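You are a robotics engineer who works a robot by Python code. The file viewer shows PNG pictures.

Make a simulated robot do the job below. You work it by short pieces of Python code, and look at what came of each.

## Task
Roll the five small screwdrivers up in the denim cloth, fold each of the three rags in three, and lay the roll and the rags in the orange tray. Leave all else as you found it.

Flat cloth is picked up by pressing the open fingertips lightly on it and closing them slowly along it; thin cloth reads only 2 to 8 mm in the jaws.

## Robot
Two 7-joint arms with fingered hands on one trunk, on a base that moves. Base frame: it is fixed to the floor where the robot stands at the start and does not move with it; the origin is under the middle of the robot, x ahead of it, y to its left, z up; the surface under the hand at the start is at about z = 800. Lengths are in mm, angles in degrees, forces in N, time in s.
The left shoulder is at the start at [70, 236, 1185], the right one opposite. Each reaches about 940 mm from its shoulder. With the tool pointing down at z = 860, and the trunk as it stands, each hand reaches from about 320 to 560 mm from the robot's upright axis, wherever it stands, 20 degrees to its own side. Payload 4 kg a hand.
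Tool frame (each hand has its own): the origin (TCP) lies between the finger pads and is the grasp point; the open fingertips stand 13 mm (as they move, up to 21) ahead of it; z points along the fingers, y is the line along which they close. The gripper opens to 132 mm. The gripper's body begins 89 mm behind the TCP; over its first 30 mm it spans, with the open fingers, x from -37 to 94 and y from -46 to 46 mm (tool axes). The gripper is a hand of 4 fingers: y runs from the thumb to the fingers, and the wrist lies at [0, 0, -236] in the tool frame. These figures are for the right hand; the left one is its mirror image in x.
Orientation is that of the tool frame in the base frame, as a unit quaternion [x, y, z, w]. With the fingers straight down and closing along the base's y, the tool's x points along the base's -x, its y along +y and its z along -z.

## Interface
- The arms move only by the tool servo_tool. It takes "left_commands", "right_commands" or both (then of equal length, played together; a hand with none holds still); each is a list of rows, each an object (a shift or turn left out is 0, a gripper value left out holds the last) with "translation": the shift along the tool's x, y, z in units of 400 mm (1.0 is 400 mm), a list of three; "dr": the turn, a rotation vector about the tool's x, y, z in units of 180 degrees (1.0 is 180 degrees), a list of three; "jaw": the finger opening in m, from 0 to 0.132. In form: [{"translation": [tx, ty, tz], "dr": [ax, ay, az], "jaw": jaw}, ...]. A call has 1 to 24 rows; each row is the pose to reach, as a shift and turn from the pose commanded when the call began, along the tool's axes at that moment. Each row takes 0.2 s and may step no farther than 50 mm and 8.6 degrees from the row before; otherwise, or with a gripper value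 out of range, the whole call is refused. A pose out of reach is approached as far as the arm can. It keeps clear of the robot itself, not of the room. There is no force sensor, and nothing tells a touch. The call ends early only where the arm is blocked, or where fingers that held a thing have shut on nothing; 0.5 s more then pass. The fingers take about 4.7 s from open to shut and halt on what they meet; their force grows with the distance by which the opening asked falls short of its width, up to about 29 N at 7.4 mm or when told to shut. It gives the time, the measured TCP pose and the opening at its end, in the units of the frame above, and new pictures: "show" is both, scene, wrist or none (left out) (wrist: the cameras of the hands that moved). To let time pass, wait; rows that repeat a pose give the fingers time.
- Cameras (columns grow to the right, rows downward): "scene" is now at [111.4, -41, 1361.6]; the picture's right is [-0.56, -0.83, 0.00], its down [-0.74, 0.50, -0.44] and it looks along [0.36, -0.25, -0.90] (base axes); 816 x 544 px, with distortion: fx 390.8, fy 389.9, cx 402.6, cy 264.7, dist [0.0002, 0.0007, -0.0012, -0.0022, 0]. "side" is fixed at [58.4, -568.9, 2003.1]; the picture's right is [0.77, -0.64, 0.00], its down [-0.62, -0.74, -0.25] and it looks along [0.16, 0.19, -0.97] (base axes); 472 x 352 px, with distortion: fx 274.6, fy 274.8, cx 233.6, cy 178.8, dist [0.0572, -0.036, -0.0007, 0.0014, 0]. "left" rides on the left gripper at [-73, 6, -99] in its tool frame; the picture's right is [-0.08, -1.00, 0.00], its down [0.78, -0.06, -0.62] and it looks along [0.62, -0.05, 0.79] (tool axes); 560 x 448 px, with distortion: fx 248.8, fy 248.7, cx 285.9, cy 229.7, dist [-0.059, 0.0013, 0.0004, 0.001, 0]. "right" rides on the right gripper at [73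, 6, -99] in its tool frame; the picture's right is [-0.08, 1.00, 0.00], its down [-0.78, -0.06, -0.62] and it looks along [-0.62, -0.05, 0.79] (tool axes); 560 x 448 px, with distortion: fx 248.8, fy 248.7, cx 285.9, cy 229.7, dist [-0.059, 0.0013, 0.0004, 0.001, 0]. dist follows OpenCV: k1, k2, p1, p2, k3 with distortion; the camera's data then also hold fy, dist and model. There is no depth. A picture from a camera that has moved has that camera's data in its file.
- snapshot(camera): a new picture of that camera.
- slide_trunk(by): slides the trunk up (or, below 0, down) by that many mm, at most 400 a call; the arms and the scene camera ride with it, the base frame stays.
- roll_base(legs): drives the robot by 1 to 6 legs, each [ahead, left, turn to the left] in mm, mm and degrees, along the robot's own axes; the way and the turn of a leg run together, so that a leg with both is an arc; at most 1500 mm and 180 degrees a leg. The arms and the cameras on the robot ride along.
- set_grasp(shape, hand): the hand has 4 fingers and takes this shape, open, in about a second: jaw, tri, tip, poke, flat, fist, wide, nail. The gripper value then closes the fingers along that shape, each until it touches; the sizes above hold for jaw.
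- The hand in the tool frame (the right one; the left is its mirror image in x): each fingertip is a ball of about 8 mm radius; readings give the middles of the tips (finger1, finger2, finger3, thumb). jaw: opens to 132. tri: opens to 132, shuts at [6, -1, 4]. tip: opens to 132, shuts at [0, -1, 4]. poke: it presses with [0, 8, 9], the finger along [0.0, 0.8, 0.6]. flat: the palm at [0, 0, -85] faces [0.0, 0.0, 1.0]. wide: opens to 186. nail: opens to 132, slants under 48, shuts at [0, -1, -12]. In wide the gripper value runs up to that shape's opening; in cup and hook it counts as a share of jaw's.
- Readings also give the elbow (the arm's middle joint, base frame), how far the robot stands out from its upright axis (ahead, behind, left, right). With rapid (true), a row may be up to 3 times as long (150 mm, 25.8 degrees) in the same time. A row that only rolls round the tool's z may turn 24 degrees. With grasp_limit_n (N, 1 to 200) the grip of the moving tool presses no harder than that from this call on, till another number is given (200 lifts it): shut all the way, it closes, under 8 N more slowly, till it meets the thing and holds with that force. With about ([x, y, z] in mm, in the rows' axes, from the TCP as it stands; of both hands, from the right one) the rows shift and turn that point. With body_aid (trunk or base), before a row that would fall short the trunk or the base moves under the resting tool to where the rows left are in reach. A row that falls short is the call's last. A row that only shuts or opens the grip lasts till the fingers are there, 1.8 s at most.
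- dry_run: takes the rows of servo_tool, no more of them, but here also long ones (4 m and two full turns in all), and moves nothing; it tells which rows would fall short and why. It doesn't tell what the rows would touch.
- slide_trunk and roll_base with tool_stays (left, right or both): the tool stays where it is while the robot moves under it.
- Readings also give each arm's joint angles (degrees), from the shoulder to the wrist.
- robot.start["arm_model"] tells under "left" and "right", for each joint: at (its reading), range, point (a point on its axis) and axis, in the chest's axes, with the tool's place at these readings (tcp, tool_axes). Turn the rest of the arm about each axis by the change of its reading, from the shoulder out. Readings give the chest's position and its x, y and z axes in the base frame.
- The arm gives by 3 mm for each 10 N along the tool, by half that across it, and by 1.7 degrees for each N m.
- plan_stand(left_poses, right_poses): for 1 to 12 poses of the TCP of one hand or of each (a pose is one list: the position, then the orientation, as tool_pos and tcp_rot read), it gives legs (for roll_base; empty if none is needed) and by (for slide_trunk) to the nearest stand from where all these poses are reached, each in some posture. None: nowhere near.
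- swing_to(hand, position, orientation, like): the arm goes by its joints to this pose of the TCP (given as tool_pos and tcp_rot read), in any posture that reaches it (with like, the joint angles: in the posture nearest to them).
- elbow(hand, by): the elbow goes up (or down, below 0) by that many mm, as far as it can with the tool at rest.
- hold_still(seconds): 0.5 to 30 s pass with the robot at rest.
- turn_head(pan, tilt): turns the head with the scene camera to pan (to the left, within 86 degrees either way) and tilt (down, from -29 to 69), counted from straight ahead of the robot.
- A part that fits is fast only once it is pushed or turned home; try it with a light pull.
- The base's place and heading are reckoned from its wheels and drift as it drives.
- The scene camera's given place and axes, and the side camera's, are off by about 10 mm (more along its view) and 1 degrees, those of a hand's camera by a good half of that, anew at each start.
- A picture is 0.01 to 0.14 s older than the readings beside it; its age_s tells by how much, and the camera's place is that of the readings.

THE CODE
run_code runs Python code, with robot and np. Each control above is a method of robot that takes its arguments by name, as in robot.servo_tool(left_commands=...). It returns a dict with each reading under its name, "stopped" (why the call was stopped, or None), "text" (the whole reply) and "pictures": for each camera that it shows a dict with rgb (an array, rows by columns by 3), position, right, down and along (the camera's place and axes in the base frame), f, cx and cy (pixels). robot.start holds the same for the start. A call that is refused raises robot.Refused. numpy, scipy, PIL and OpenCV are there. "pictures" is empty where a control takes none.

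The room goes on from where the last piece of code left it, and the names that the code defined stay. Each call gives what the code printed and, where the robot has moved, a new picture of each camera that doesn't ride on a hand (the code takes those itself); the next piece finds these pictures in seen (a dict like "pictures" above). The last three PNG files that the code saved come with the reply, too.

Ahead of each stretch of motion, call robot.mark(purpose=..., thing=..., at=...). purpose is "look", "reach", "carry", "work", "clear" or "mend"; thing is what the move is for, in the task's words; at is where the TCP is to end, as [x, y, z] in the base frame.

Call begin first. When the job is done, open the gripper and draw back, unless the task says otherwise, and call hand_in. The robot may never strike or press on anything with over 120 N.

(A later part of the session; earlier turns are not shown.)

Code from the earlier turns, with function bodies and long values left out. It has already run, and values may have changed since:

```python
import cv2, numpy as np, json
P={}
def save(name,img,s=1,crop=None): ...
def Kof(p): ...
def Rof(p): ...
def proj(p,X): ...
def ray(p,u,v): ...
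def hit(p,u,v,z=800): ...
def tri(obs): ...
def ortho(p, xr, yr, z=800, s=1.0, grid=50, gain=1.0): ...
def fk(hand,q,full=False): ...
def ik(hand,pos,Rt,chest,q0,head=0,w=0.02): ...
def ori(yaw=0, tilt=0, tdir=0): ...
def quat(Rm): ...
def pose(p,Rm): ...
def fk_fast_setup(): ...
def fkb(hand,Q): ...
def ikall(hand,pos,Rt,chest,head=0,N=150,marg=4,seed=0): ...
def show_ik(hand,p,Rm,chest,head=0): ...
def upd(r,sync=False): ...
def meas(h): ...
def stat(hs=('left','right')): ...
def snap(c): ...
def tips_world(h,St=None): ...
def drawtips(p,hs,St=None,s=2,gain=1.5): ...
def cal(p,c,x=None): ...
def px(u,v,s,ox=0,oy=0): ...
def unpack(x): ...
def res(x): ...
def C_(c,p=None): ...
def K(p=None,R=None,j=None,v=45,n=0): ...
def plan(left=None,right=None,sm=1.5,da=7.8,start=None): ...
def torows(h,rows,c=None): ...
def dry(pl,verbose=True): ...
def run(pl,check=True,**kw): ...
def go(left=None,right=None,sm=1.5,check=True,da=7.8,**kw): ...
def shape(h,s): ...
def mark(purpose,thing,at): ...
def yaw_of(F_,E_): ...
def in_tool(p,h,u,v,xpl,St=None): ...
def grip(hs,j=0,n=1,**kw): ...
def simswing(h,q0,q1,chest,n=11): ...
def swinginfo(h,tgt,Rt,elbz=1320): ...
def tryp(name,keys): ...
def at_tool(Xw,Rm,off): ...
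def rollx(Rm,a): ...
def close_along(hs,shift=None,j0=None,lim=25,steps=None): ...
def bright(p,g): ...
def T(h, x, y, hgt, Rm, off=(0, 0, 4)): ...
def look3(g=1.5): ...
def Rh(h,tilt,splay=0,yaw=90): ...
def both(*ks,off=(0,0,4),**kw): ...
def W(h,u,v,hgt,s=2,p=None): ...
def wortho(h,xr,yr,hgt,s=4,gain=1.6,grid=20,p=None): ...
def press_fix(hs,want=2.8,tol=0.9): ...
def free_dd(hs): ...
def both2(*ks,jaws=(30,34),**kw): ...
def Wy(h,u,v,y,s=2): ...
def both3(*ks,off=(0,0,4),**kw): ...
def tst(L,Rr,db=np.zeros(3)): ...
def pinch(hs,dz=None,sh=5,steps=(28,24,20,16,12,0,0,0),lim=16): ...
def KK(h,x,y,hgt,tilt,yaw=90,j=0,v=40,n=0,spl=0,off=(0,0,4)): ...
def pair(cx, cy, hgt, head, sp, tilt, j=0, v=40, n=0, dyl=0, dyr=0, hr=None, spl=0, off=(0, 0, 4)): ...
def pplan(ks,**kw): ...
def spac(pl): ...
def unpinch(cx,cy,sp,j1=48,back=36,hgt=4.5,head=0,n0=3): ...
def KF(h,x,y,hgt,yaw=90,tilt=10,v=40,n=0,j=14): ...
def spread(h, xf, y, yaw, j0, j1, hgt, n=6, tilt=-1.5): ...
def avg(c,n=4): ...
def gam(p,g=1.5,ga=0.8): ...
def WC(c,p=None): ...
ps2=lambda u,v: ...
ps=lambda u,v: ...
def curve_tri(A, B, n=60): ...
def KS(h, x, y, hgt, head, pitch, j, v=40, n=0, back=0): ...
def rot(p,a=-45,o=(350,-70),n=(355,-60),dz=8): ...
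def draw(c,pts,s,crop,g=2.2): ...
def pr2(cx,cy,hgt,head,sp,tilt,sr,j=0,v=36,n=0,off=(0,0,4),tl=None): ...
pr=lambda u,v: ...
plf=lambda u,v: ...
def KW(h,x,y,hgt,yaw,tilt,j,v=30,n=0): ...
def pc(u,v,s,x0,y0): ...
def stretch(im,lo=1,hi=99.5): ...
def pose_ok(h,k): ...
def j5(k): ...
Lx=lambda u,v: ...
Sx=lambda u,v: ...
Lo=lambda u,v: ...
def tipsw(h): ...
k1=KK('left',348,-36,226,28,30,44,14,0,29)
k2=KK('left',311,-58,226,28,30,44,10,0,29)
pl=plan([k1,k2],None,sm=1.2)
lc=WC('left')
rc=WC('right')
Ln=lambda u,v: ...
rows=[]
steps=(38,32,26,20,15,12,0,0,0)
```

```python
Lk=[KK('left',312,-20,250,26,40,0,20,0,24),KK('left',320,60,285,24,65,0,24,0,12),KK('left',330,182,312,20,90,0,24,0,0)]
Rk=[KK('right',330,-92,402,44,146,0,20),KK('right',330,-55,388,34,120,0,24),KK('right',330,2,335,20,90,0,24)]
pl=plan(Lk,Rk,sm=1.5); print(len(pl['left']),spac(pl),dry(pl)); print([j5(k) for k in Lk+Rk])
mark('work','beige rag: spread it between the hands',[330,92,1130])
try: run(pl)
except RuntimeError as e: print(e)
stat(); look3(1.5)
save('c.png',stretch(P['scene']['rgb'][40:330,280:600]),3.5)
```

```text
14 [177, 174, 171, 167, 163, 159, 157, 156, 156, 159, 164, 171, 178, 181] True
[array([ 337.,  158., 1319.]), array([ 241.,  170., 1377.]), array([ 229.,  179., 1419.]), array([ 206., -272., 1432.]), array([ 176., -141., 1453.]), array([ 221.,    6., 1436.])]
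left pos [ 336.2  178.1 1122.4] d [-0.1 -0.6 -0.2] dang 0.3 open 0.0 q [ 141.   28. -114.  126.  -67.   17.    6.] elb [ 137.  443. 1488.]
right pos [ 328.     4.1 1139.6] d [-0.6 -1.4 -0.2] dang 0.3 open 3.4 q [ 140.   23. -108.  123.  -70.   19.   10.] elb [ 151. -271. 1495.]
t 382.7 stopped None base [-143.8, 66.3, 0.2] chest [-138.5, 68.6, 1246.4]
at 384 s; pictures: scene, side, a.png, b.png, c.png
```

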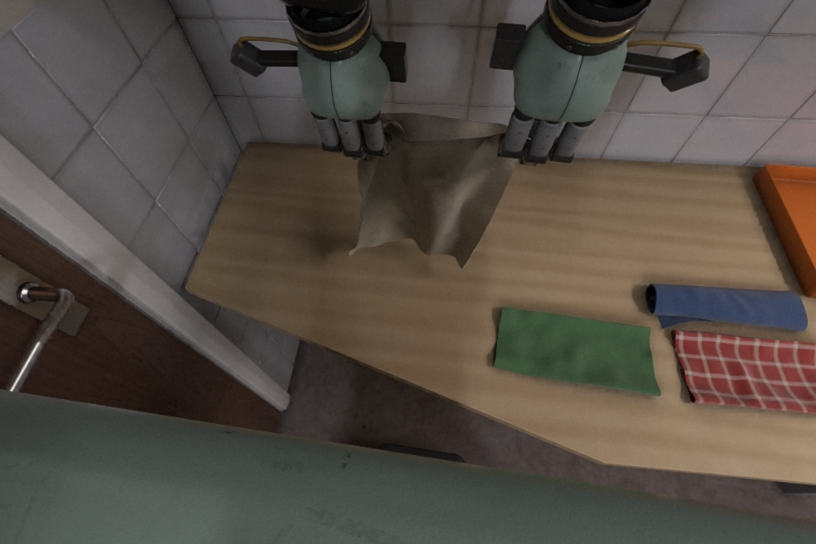

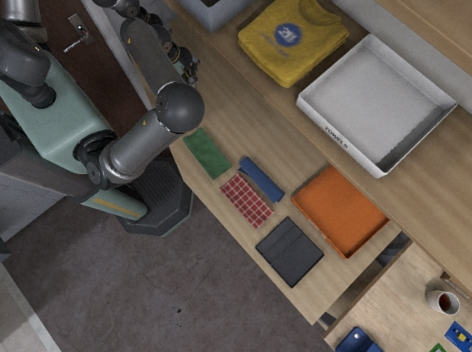

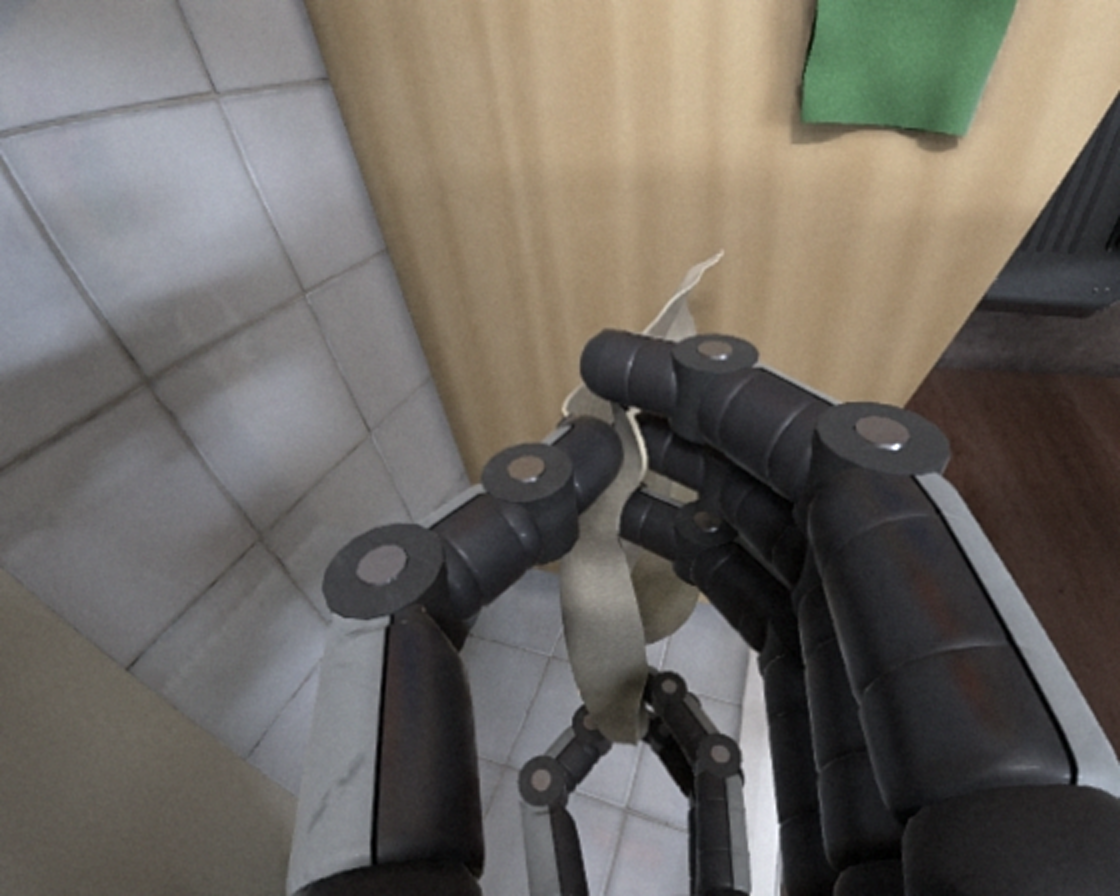

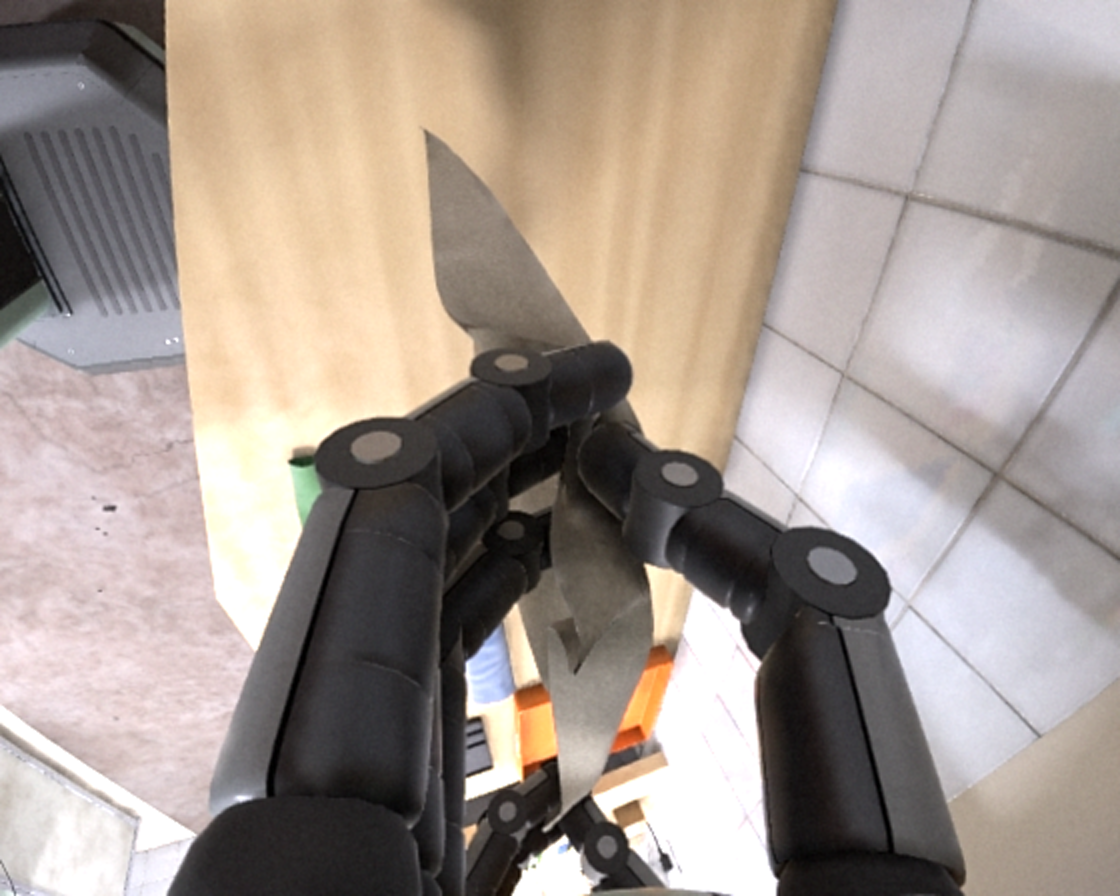

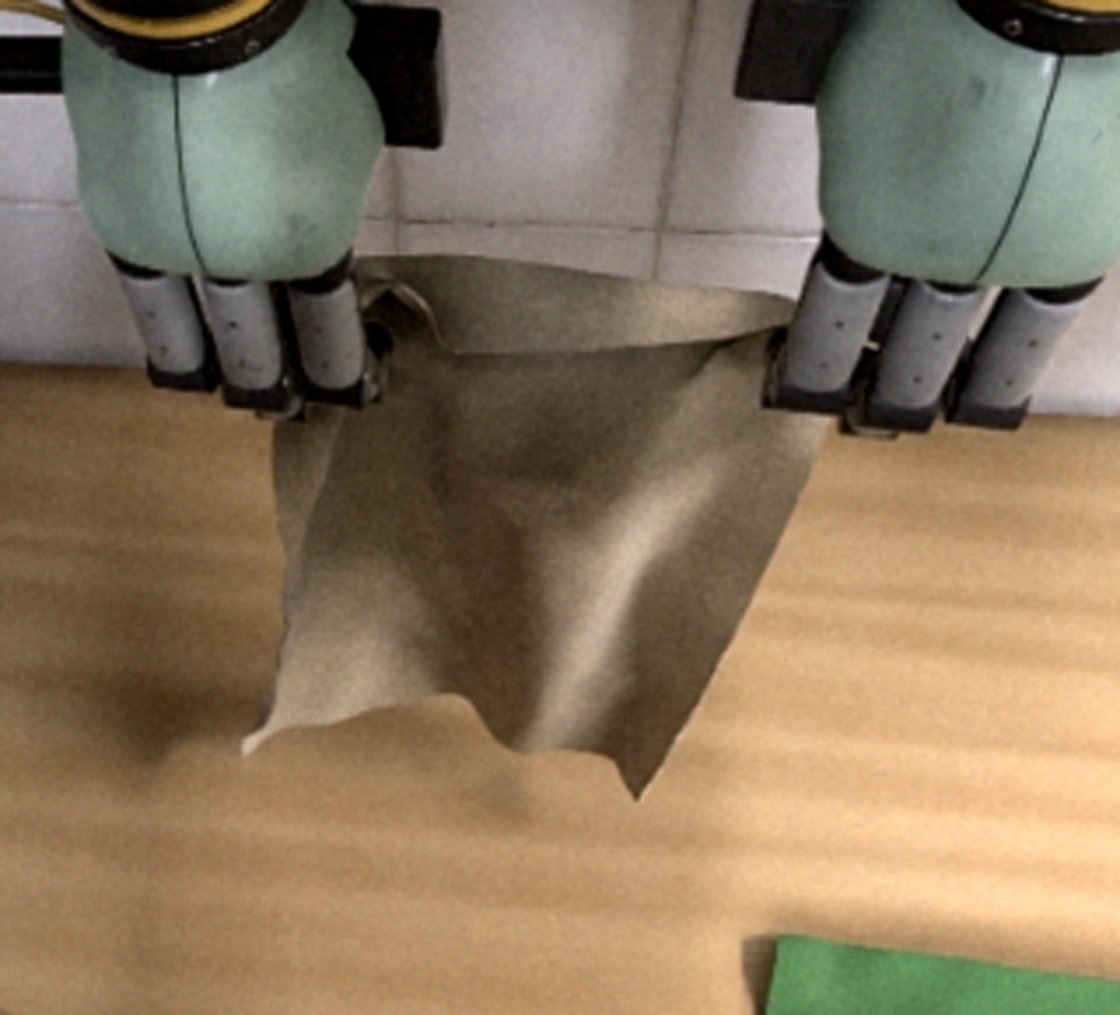

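```python
avg('left',6); avg('right',4); avg('scene',4); lc=WC('left'); rc=WC('right'); sc=C_('scene')
Sx=lambda u,v:(sc,*pc(u,v,3.5,280,40)); Ln=lambda u,v:(lc,*pc(u,v,2,0,0)); Rn=lambda u,v:(rc,*pc(u,v,2,0,0))
print('C',tri([Ln(426,128),Sx(245,755)])); print('D',tri([Rn(722,250),Sx(637,800)]))
print('B',tri([Ln(577,672),Sx(395,285)]),tri([Ln(552,625),Sx(455,353)]),tri([Ln(577,672),Sx(455,353)]))
print(tipsw('left').round(),tipsw('right').round())
save('b.png',stretch(P['left']['rgb'][160:430,220:380],1,75),4)
save('a.png',stretch(P['right']['rgb'][160:400,240:380],1,95),4)
save('c.png',stretch(P['scene']['rgb'][100:190,350:530],1,90),7)
```

```text
C (array([322.6, 230.5, 873.6]), array([2.3, 2.3]))
D (array([333.7,  37.8, 854.4]), array([3.6, 3.6]))
B (array([ 315.9,  143.5, 1154.9]), array([2.2, 2.2])) (array([ 318.2,  126.3, 1130. ]), array([2.1, 2.1])) (array([ 316.7,  124. , 1139.8]), array([4.5, 4.5]))
[[ 328.  204. 1118.]
 [ 318.  181. 1109.]
 [ 327.  158. 1117.]
 [ 333.  181. 1121.]] [[ 3.270e+02 -2.300e+01  1.140e+03]
 [ 3.190e+02 -0.000e+00  1.133e+03]
 [ 3.240e+02  2.400e+01  1.136e+03]
 [ 3.340e+02  1.000e+00  1.144e+03]]
at 384 s; pictures: b.png, a.png, c.png
```

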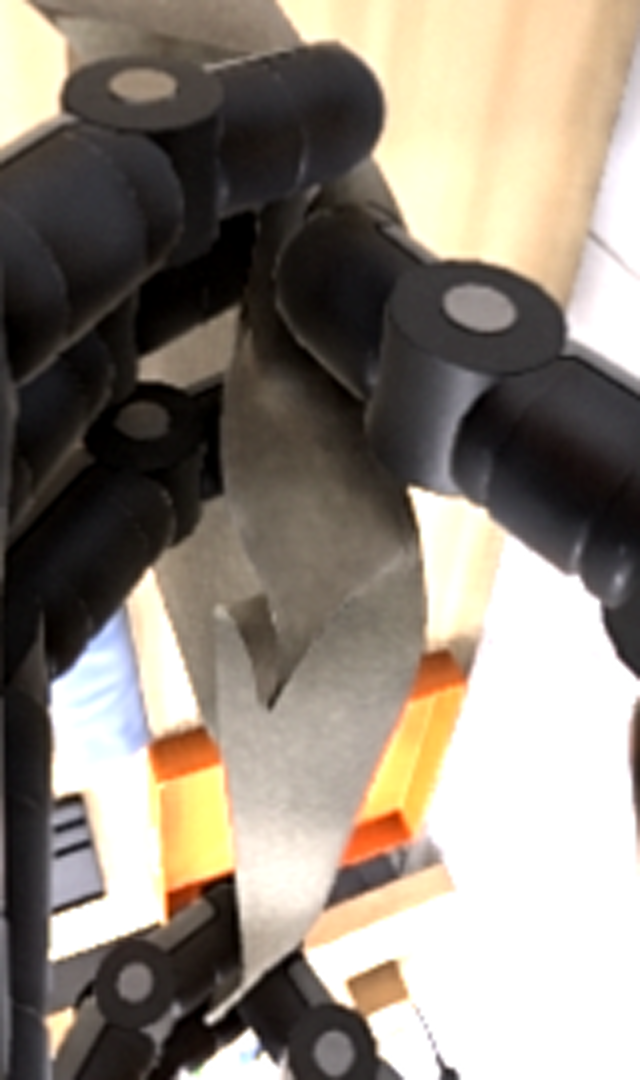

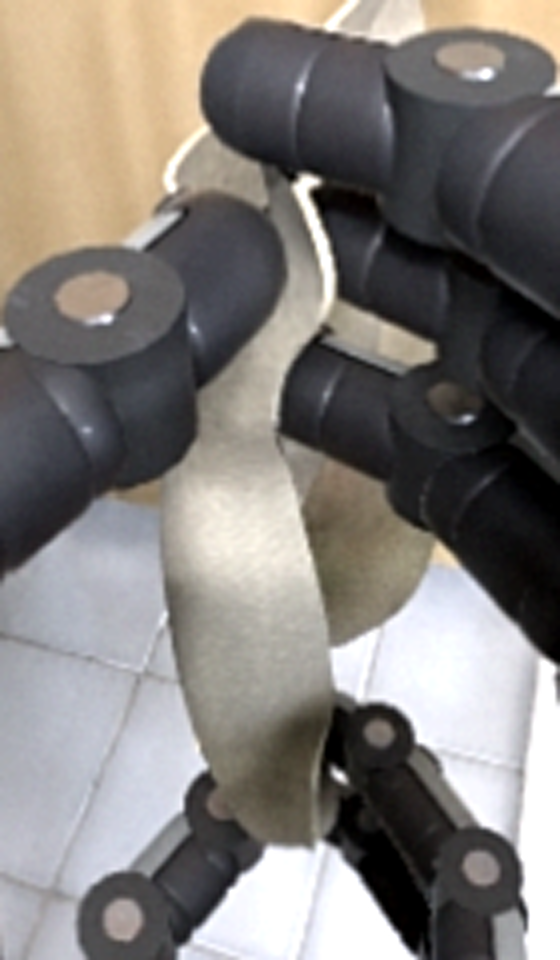

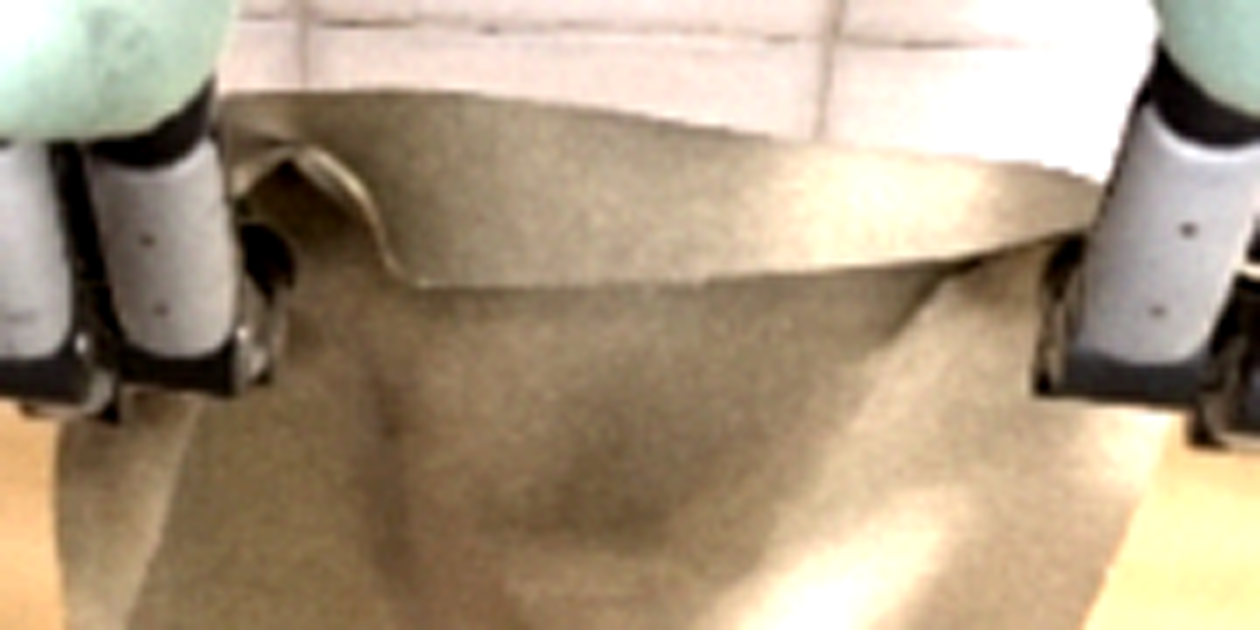

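```python
def shelf(pl):
    out={}
    for h,rows in pl.items():
        m=1e9
        for p,Rm,j in rows:
            for L,r in((315,60),(236,55),(130,60)):
                q=p-L*Rm[:,2]; m=min(m,np.hypot(max(340-q[0],0),max(1350-q[2],0))-r)
        out[h]=round(m)
    return out
def slant(cx,hg,ang,tilt,v=26,j=0,yl=203,yr=15,d=23,n=0):
    # ang: direction of the cloth at the hands, 90 = hanging, 0 = lying
    dx=d*np.cos(np.radians(ang)); dz=d*np.sin(np.radians(ang))
    return (KK('left',cx-dx,yl,hg-dz,tilt,90+6*(1-ang/90),j,v,n),KK('right',cx+dx,yr,hg+dz,tilt,90+6*(1-ang/90),j,v,n))
ks=[slant(255,295,90,10,26,yl=194,yr=8),slant(197,268,90,4,20,yl=198,yr=12),slant(235,248,85,8,20),slant(290,203,70,11),slant(370,123,55,6),slant(440,55,35,-2,24),slant(478,17,0,-6,14)]
pl=pplan(ks,sm=1.5); print(len(pl['left']),spac(pl),shelf(pl),dry(pl))
```

```text
27 [182, 185, 188, 190, 191, 191, 191, 192, 193, 193, 193, 193, 193, 193, 193, 193, 193, 193, 193, 193, 193, 193, 193, 193, 193, 193, 193] {'left': 34, 'right': 8} True
at 384 s; pictures: scene, side
```

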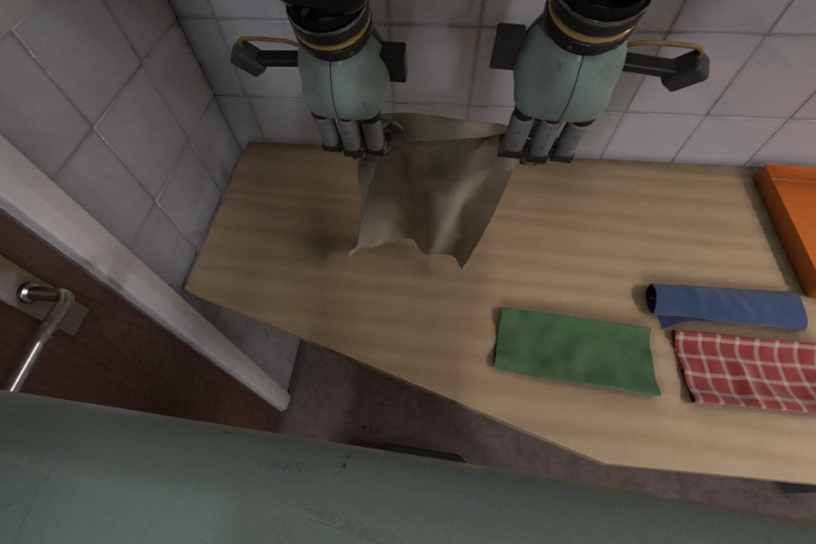

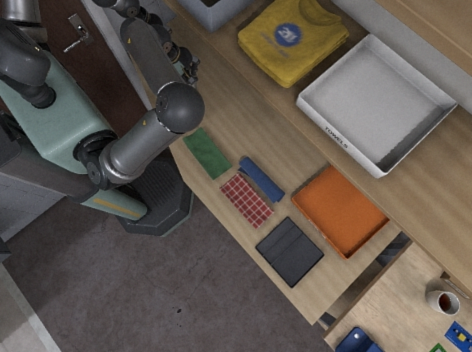

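```python
ks=[slant(255,296,90,10,24,yl=190,yr=7),slant(200,272,90,4,18,yl=192,yr=8)]
pl=pplan(ks,sm=1.8); print(len(pl['left']),spac(pl),shelf(pl))
mark('work','beige rag: lay it flat',[200,100,1076])
try: run(pl)
except RuntimeError as e: print(e)
stat(); look3(1.5)
```

```text
9 [182, 183, 185, 187, 188, 189, 189, 189, 189] {'left': 33, 'right': 40}
left pos [ 207.5  187.3 1059.3] d [ 0.1 -1.4 -0.5] dang 0.4 open 0.0 q [ 137.   31. -111.  141.  -63.   25.   19.] elb [ 147.  458. 1469.]
right pos [ 199.9   10.1 1099.7] d [ 0.2 -1.4 -0.3] dang 0.2 open 3.4 q [ 136.   24. -100.  135.  -67.   32.   25.] elb [ 163. -277. 1481.]
t 386.7 stopped None base [-143.8, 66.3, 0.2] chest [-138.6, 68.7, 1245.9]
at 389 s; pictures: scene, side, a.png, b.png
```

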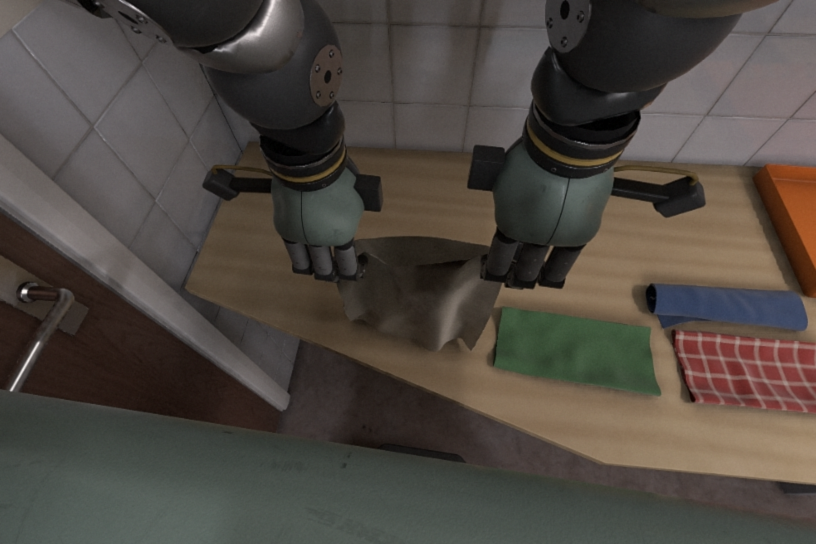

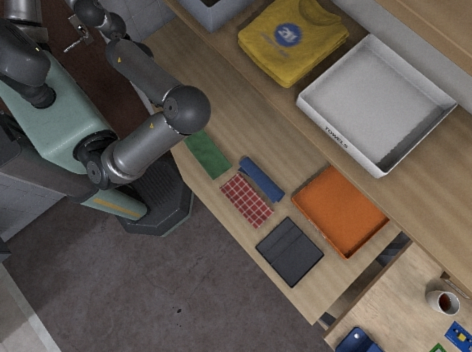

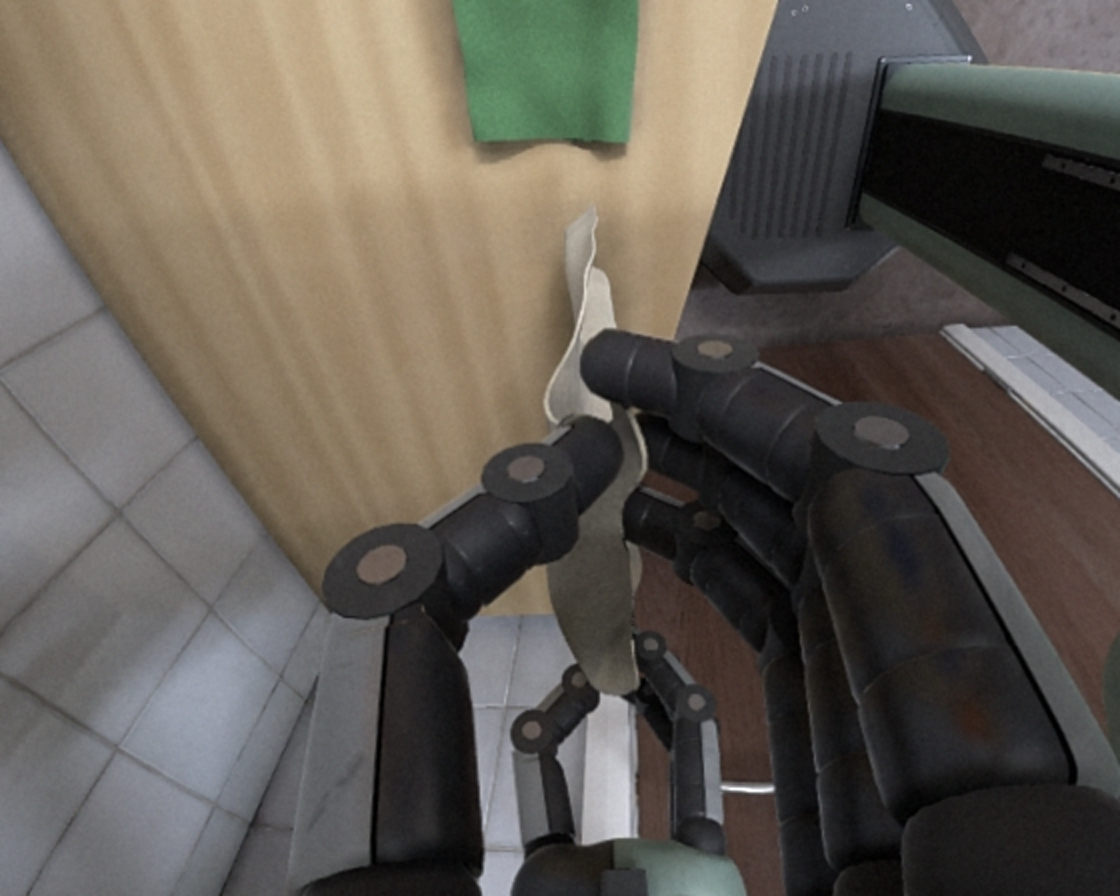

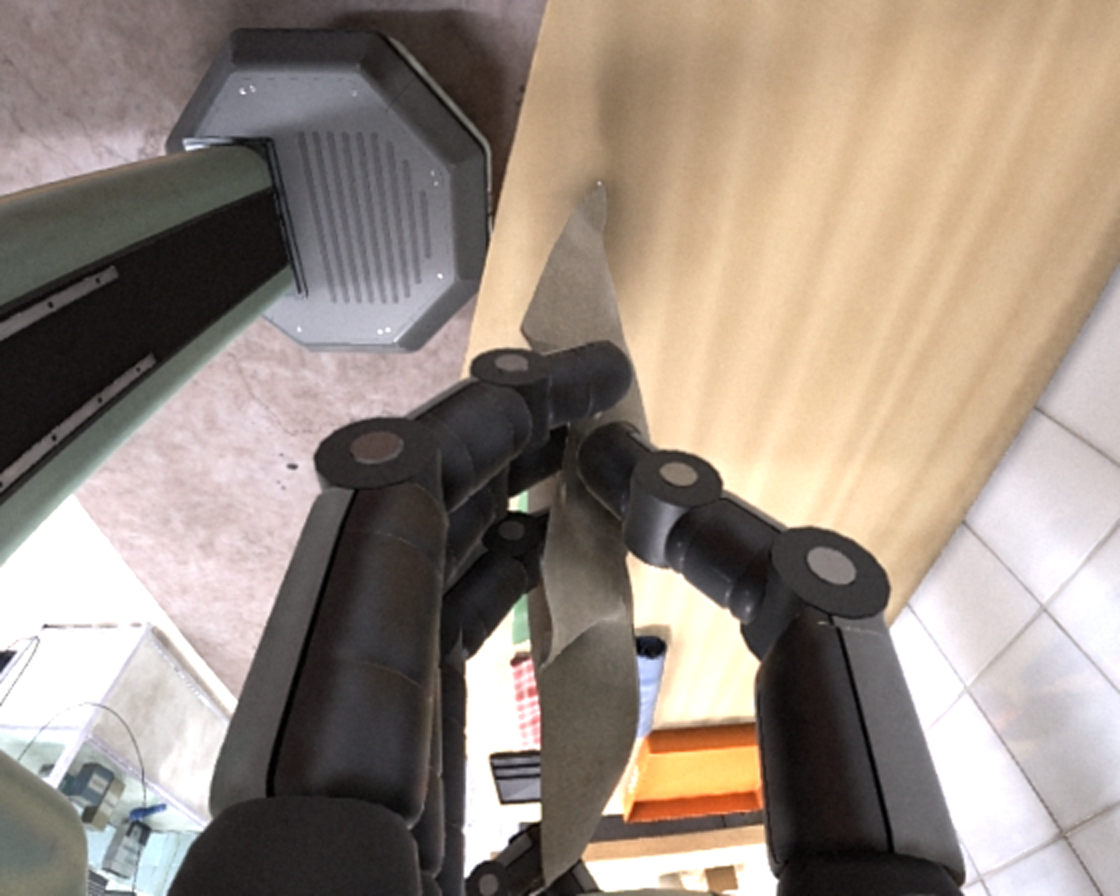

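```python
kw=dict(yl=199,yr=15)
ks=[slant(208,256,90,5,14,yl=194,yr=10),slant(240,243,85,9,20,**kw),slant(292,200,70,14,**kw),slant(372,121,55,10,**kw),slant(442,54,35,-1,24,**kw),slant(478,17,0,-6,14,**kw)]
pl=pplan(ks,sm=1.5); print(len(pl['left']),spac(pl),shelf(pl))
mark('work','beige rag: lay it flat',[478,107,821])
try: run(pl)
except RuntimeError as e: print(e)
stat(); look3(1.8)
save('c.png',ortho(C_('scene'),(130,600),(-100,330),z=808,s=2.2,gain=2.0))
```

```text
21 [189, 189, 189, 189, 189, 189, 189, 189, 189, 189, 189, 189, 189, 189, 189, 189, 189, 189, 189, 189, 189] {'left': 59, 'right': 24}
left pos [463.5 194.2 828. ] d [ 0.4 -1.5  0.2] dang 0.2 open 0.0 q [  97.   10. -128.   67.  -61.   25.  -25.] elb [ 272.  345. 1269.]
right pos [501.8  16.7 822.7] d [ 0.4 -1.8  0.7] dang 0.4 open 3.4 q [  91.   -7. -132.   41.  -64.   35.  -42.] elb [ 271. -101. 1231.]
t 394.8 stopped None base [-143.8, 66.3, 0.2] chest [-136.1, 68.7, 1246.1]
at 395 s; pictures: scene, side, a.png, b.png, c.png
```

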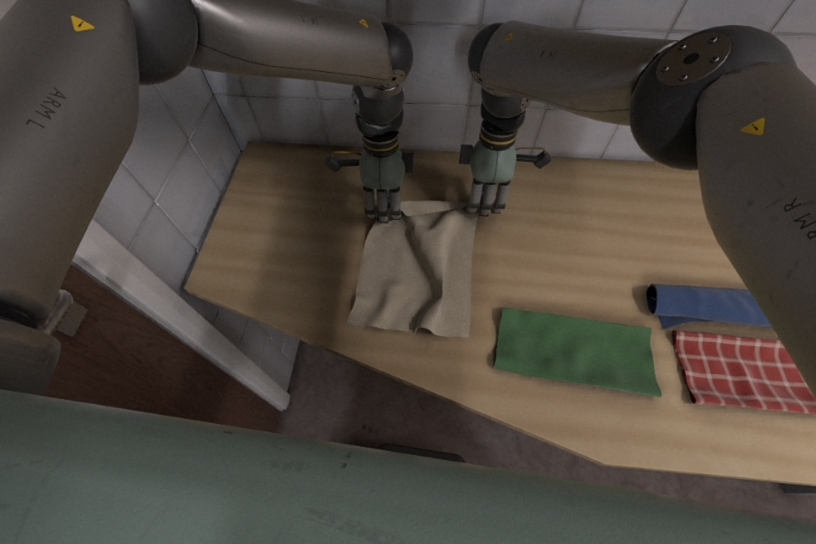

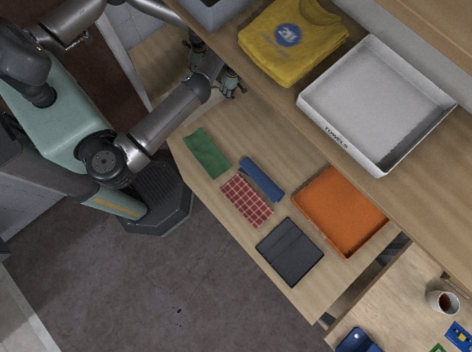

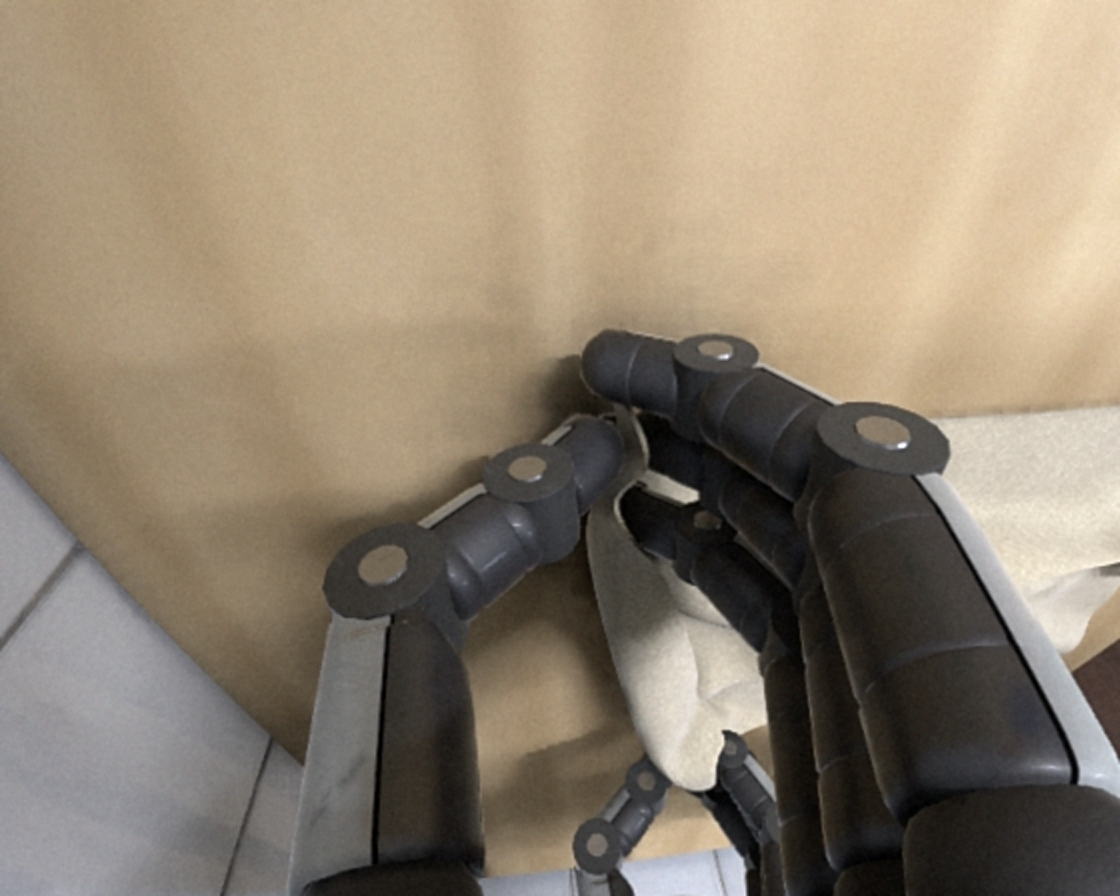

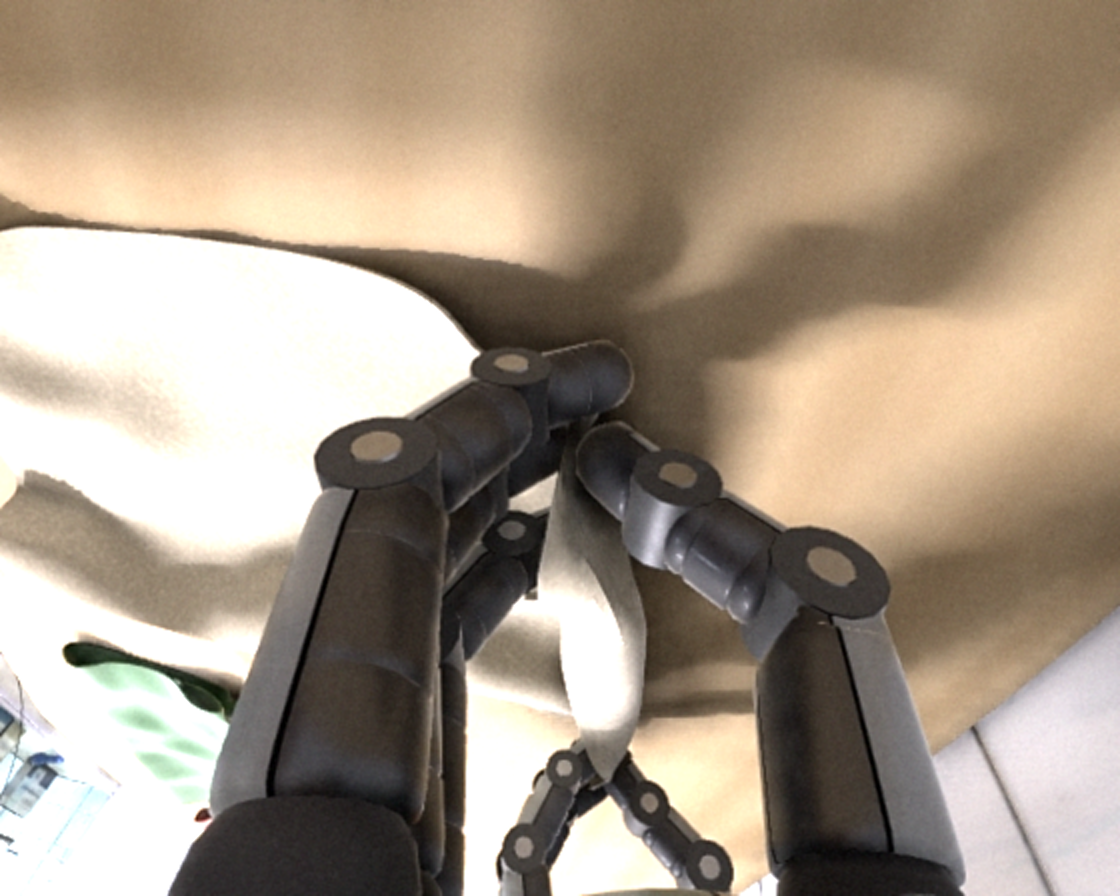

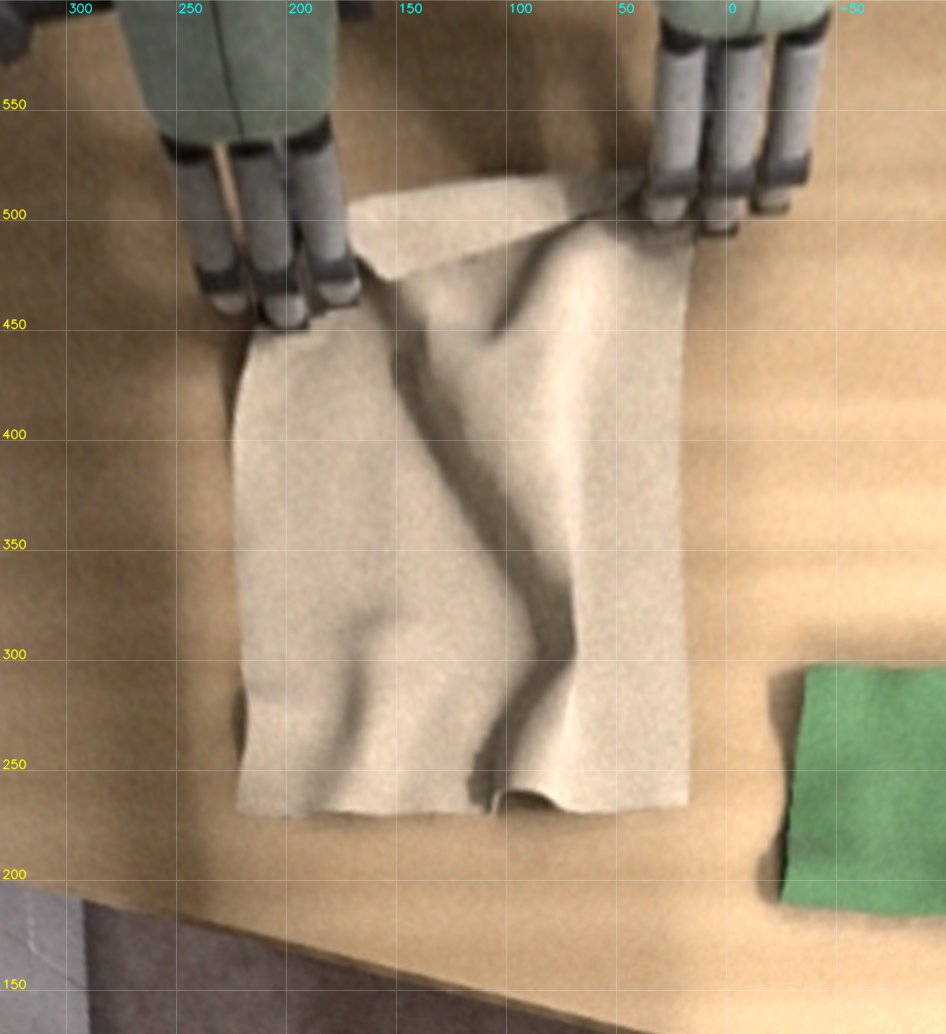

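```python
Lk=[KK('left',460,200,16,-6,96,22,10,3.5),KK('left',458,202,58,-2,96,22,18),KK('left',425,190,52,0,98,14,22)]
Rk=[KK('right',506,15,16,-6,96,22,10,3.5),KK('right',504,13,52,-2,94,22,18),KK('right',462,30,46,0,90,14,22)]
pl=plan(Lk,Rk,sm=1.0); print(len(pl['left']),spac(pl),shelf(pl))
mark('clear','beige rag: let go of the edge',[444,110,853])
try: run(pl)
except RuntimeError as e: print(e)
stat(); look3(1.3)
save('c.png',ortho(C_('scene'),(130,600),(-100,330),z=808,s=2.2,gain=2.0))
```

```text
9 [190, 190, 190, 191, 192, 194, 186, 171, 164] {'left': 108, 'right': 120}
left pos [433.2 185.7 863.1] d [ 0.5 -1.   0.3] dang 0.1 open 12.9 q [ 100.   18. -120.   85.  -64.   12.  -15.] elb [ 262.  388. 1293.]
right pos [462.3  31.8 851.2] d [ 0.3 -1.7  0.2] dang 0.3 open 13.7 q [  96.    5. -118.   69.  -66.   15.  -24.] elb [ 277. -170. 1268.]
t 398.4 stopped None base [-143.8, 66.3, 0.2] chest [-136.5, 68.8, 1246.7]
at 398 s; pictures: scene, side, a.png, b.png, c.png
```

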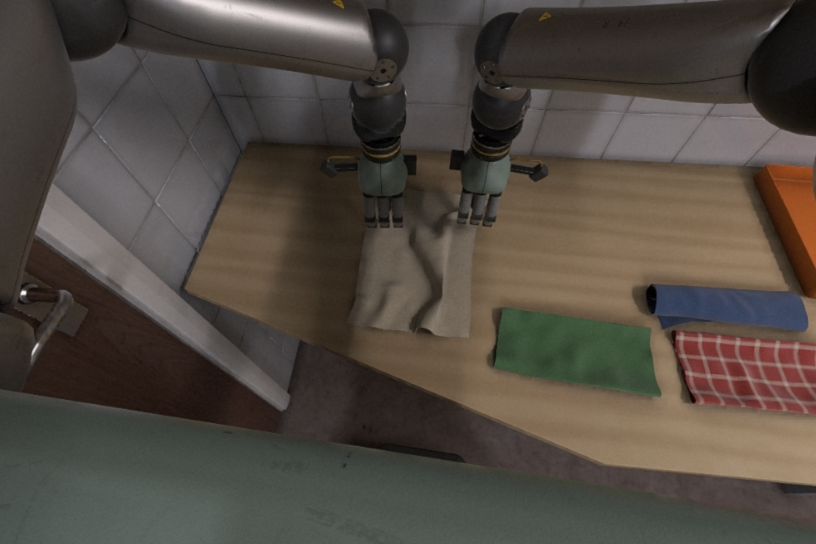

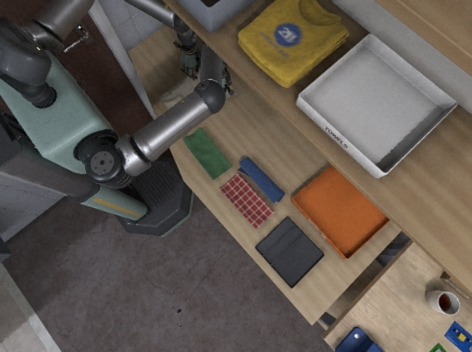

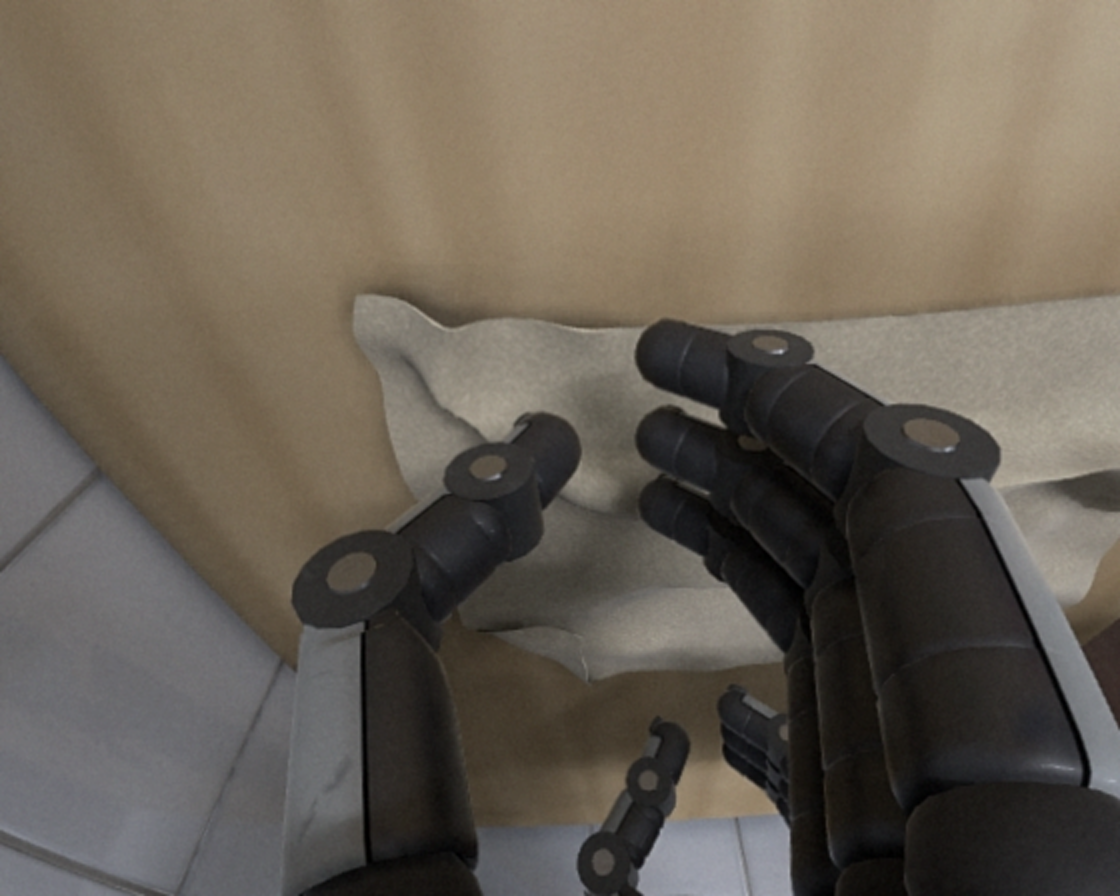

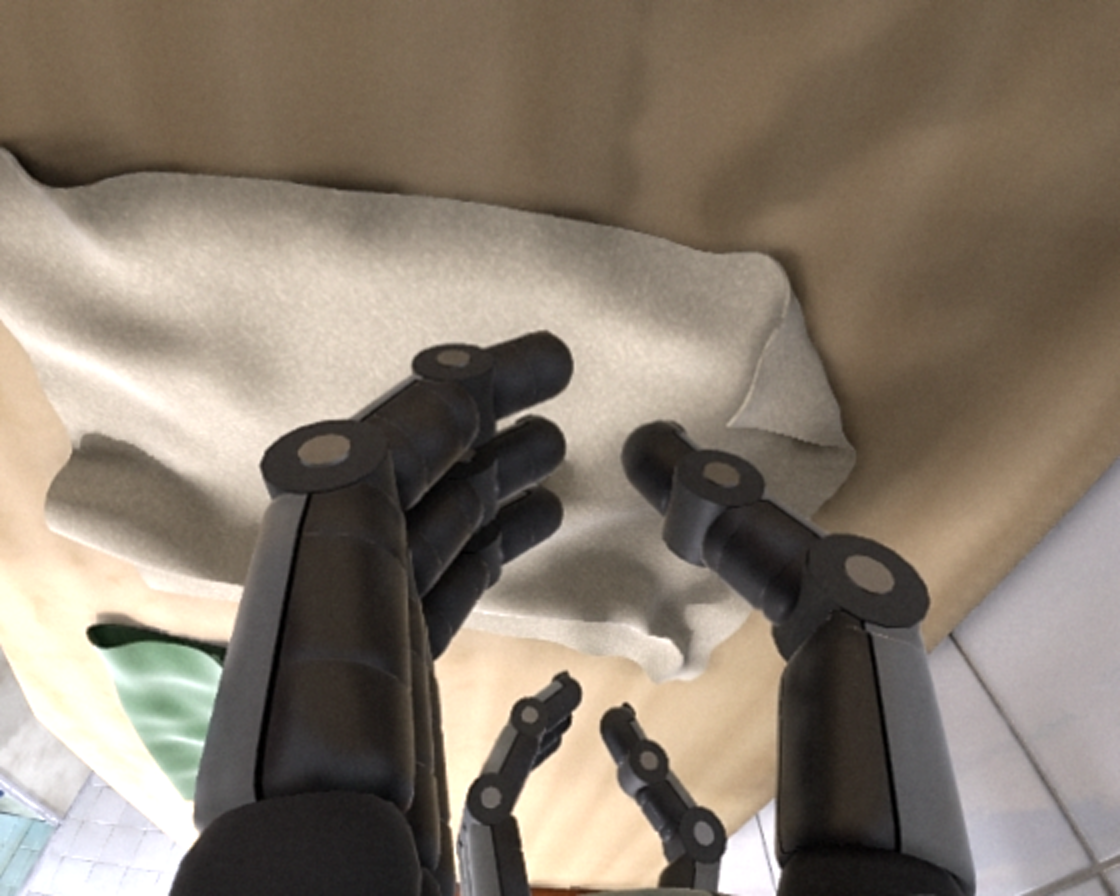

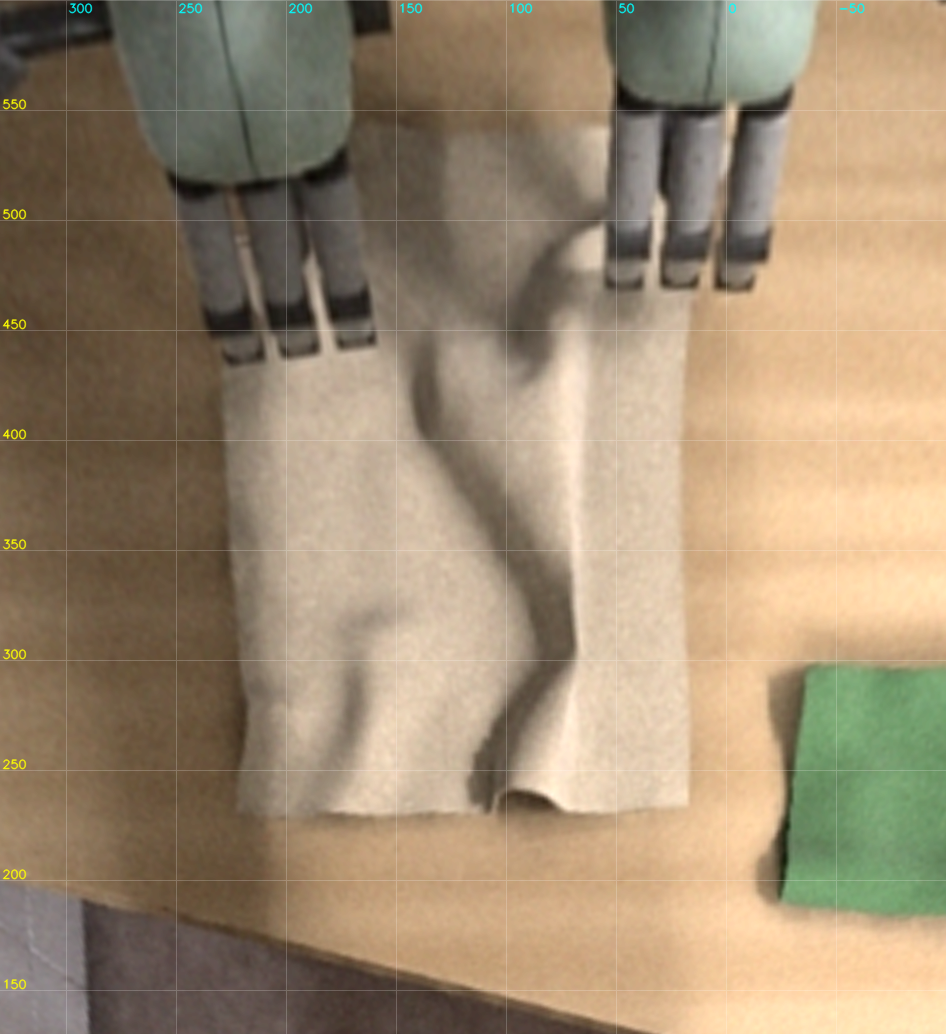

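```python
avg('left',6); avg('right',6)
a=wortho('left',(380,570),(120,260),4,s=4,gain=1.4); b=wortho('right',(380,570),(-20,120),4,s=4,gain=1.6)
save('c.png',np.hstack([a,b]))
lc=WC('left'); rc=WC('right')
print('B',tri([Ln(727,427),Rn(478,631)]),tri([Ln(727,427),Rn(583,645)]),tri([Ln(850,447),Rn(478,631)]),tri([Ln(790,290),Rn(590,682)]))
```

```text
B (array([509.4, 165. , 803.7]), array([22.7, 22.7])) (array([478.2, 178. , 815.9]), array([0.5, 0.5])) (array([532.4, 174.4, 808. ]), array([0.1, 0.1])) (array([478.7, 226.4, 811.4]), array([0.7, 0.7]))
at 398 s; pictures: c.png
```

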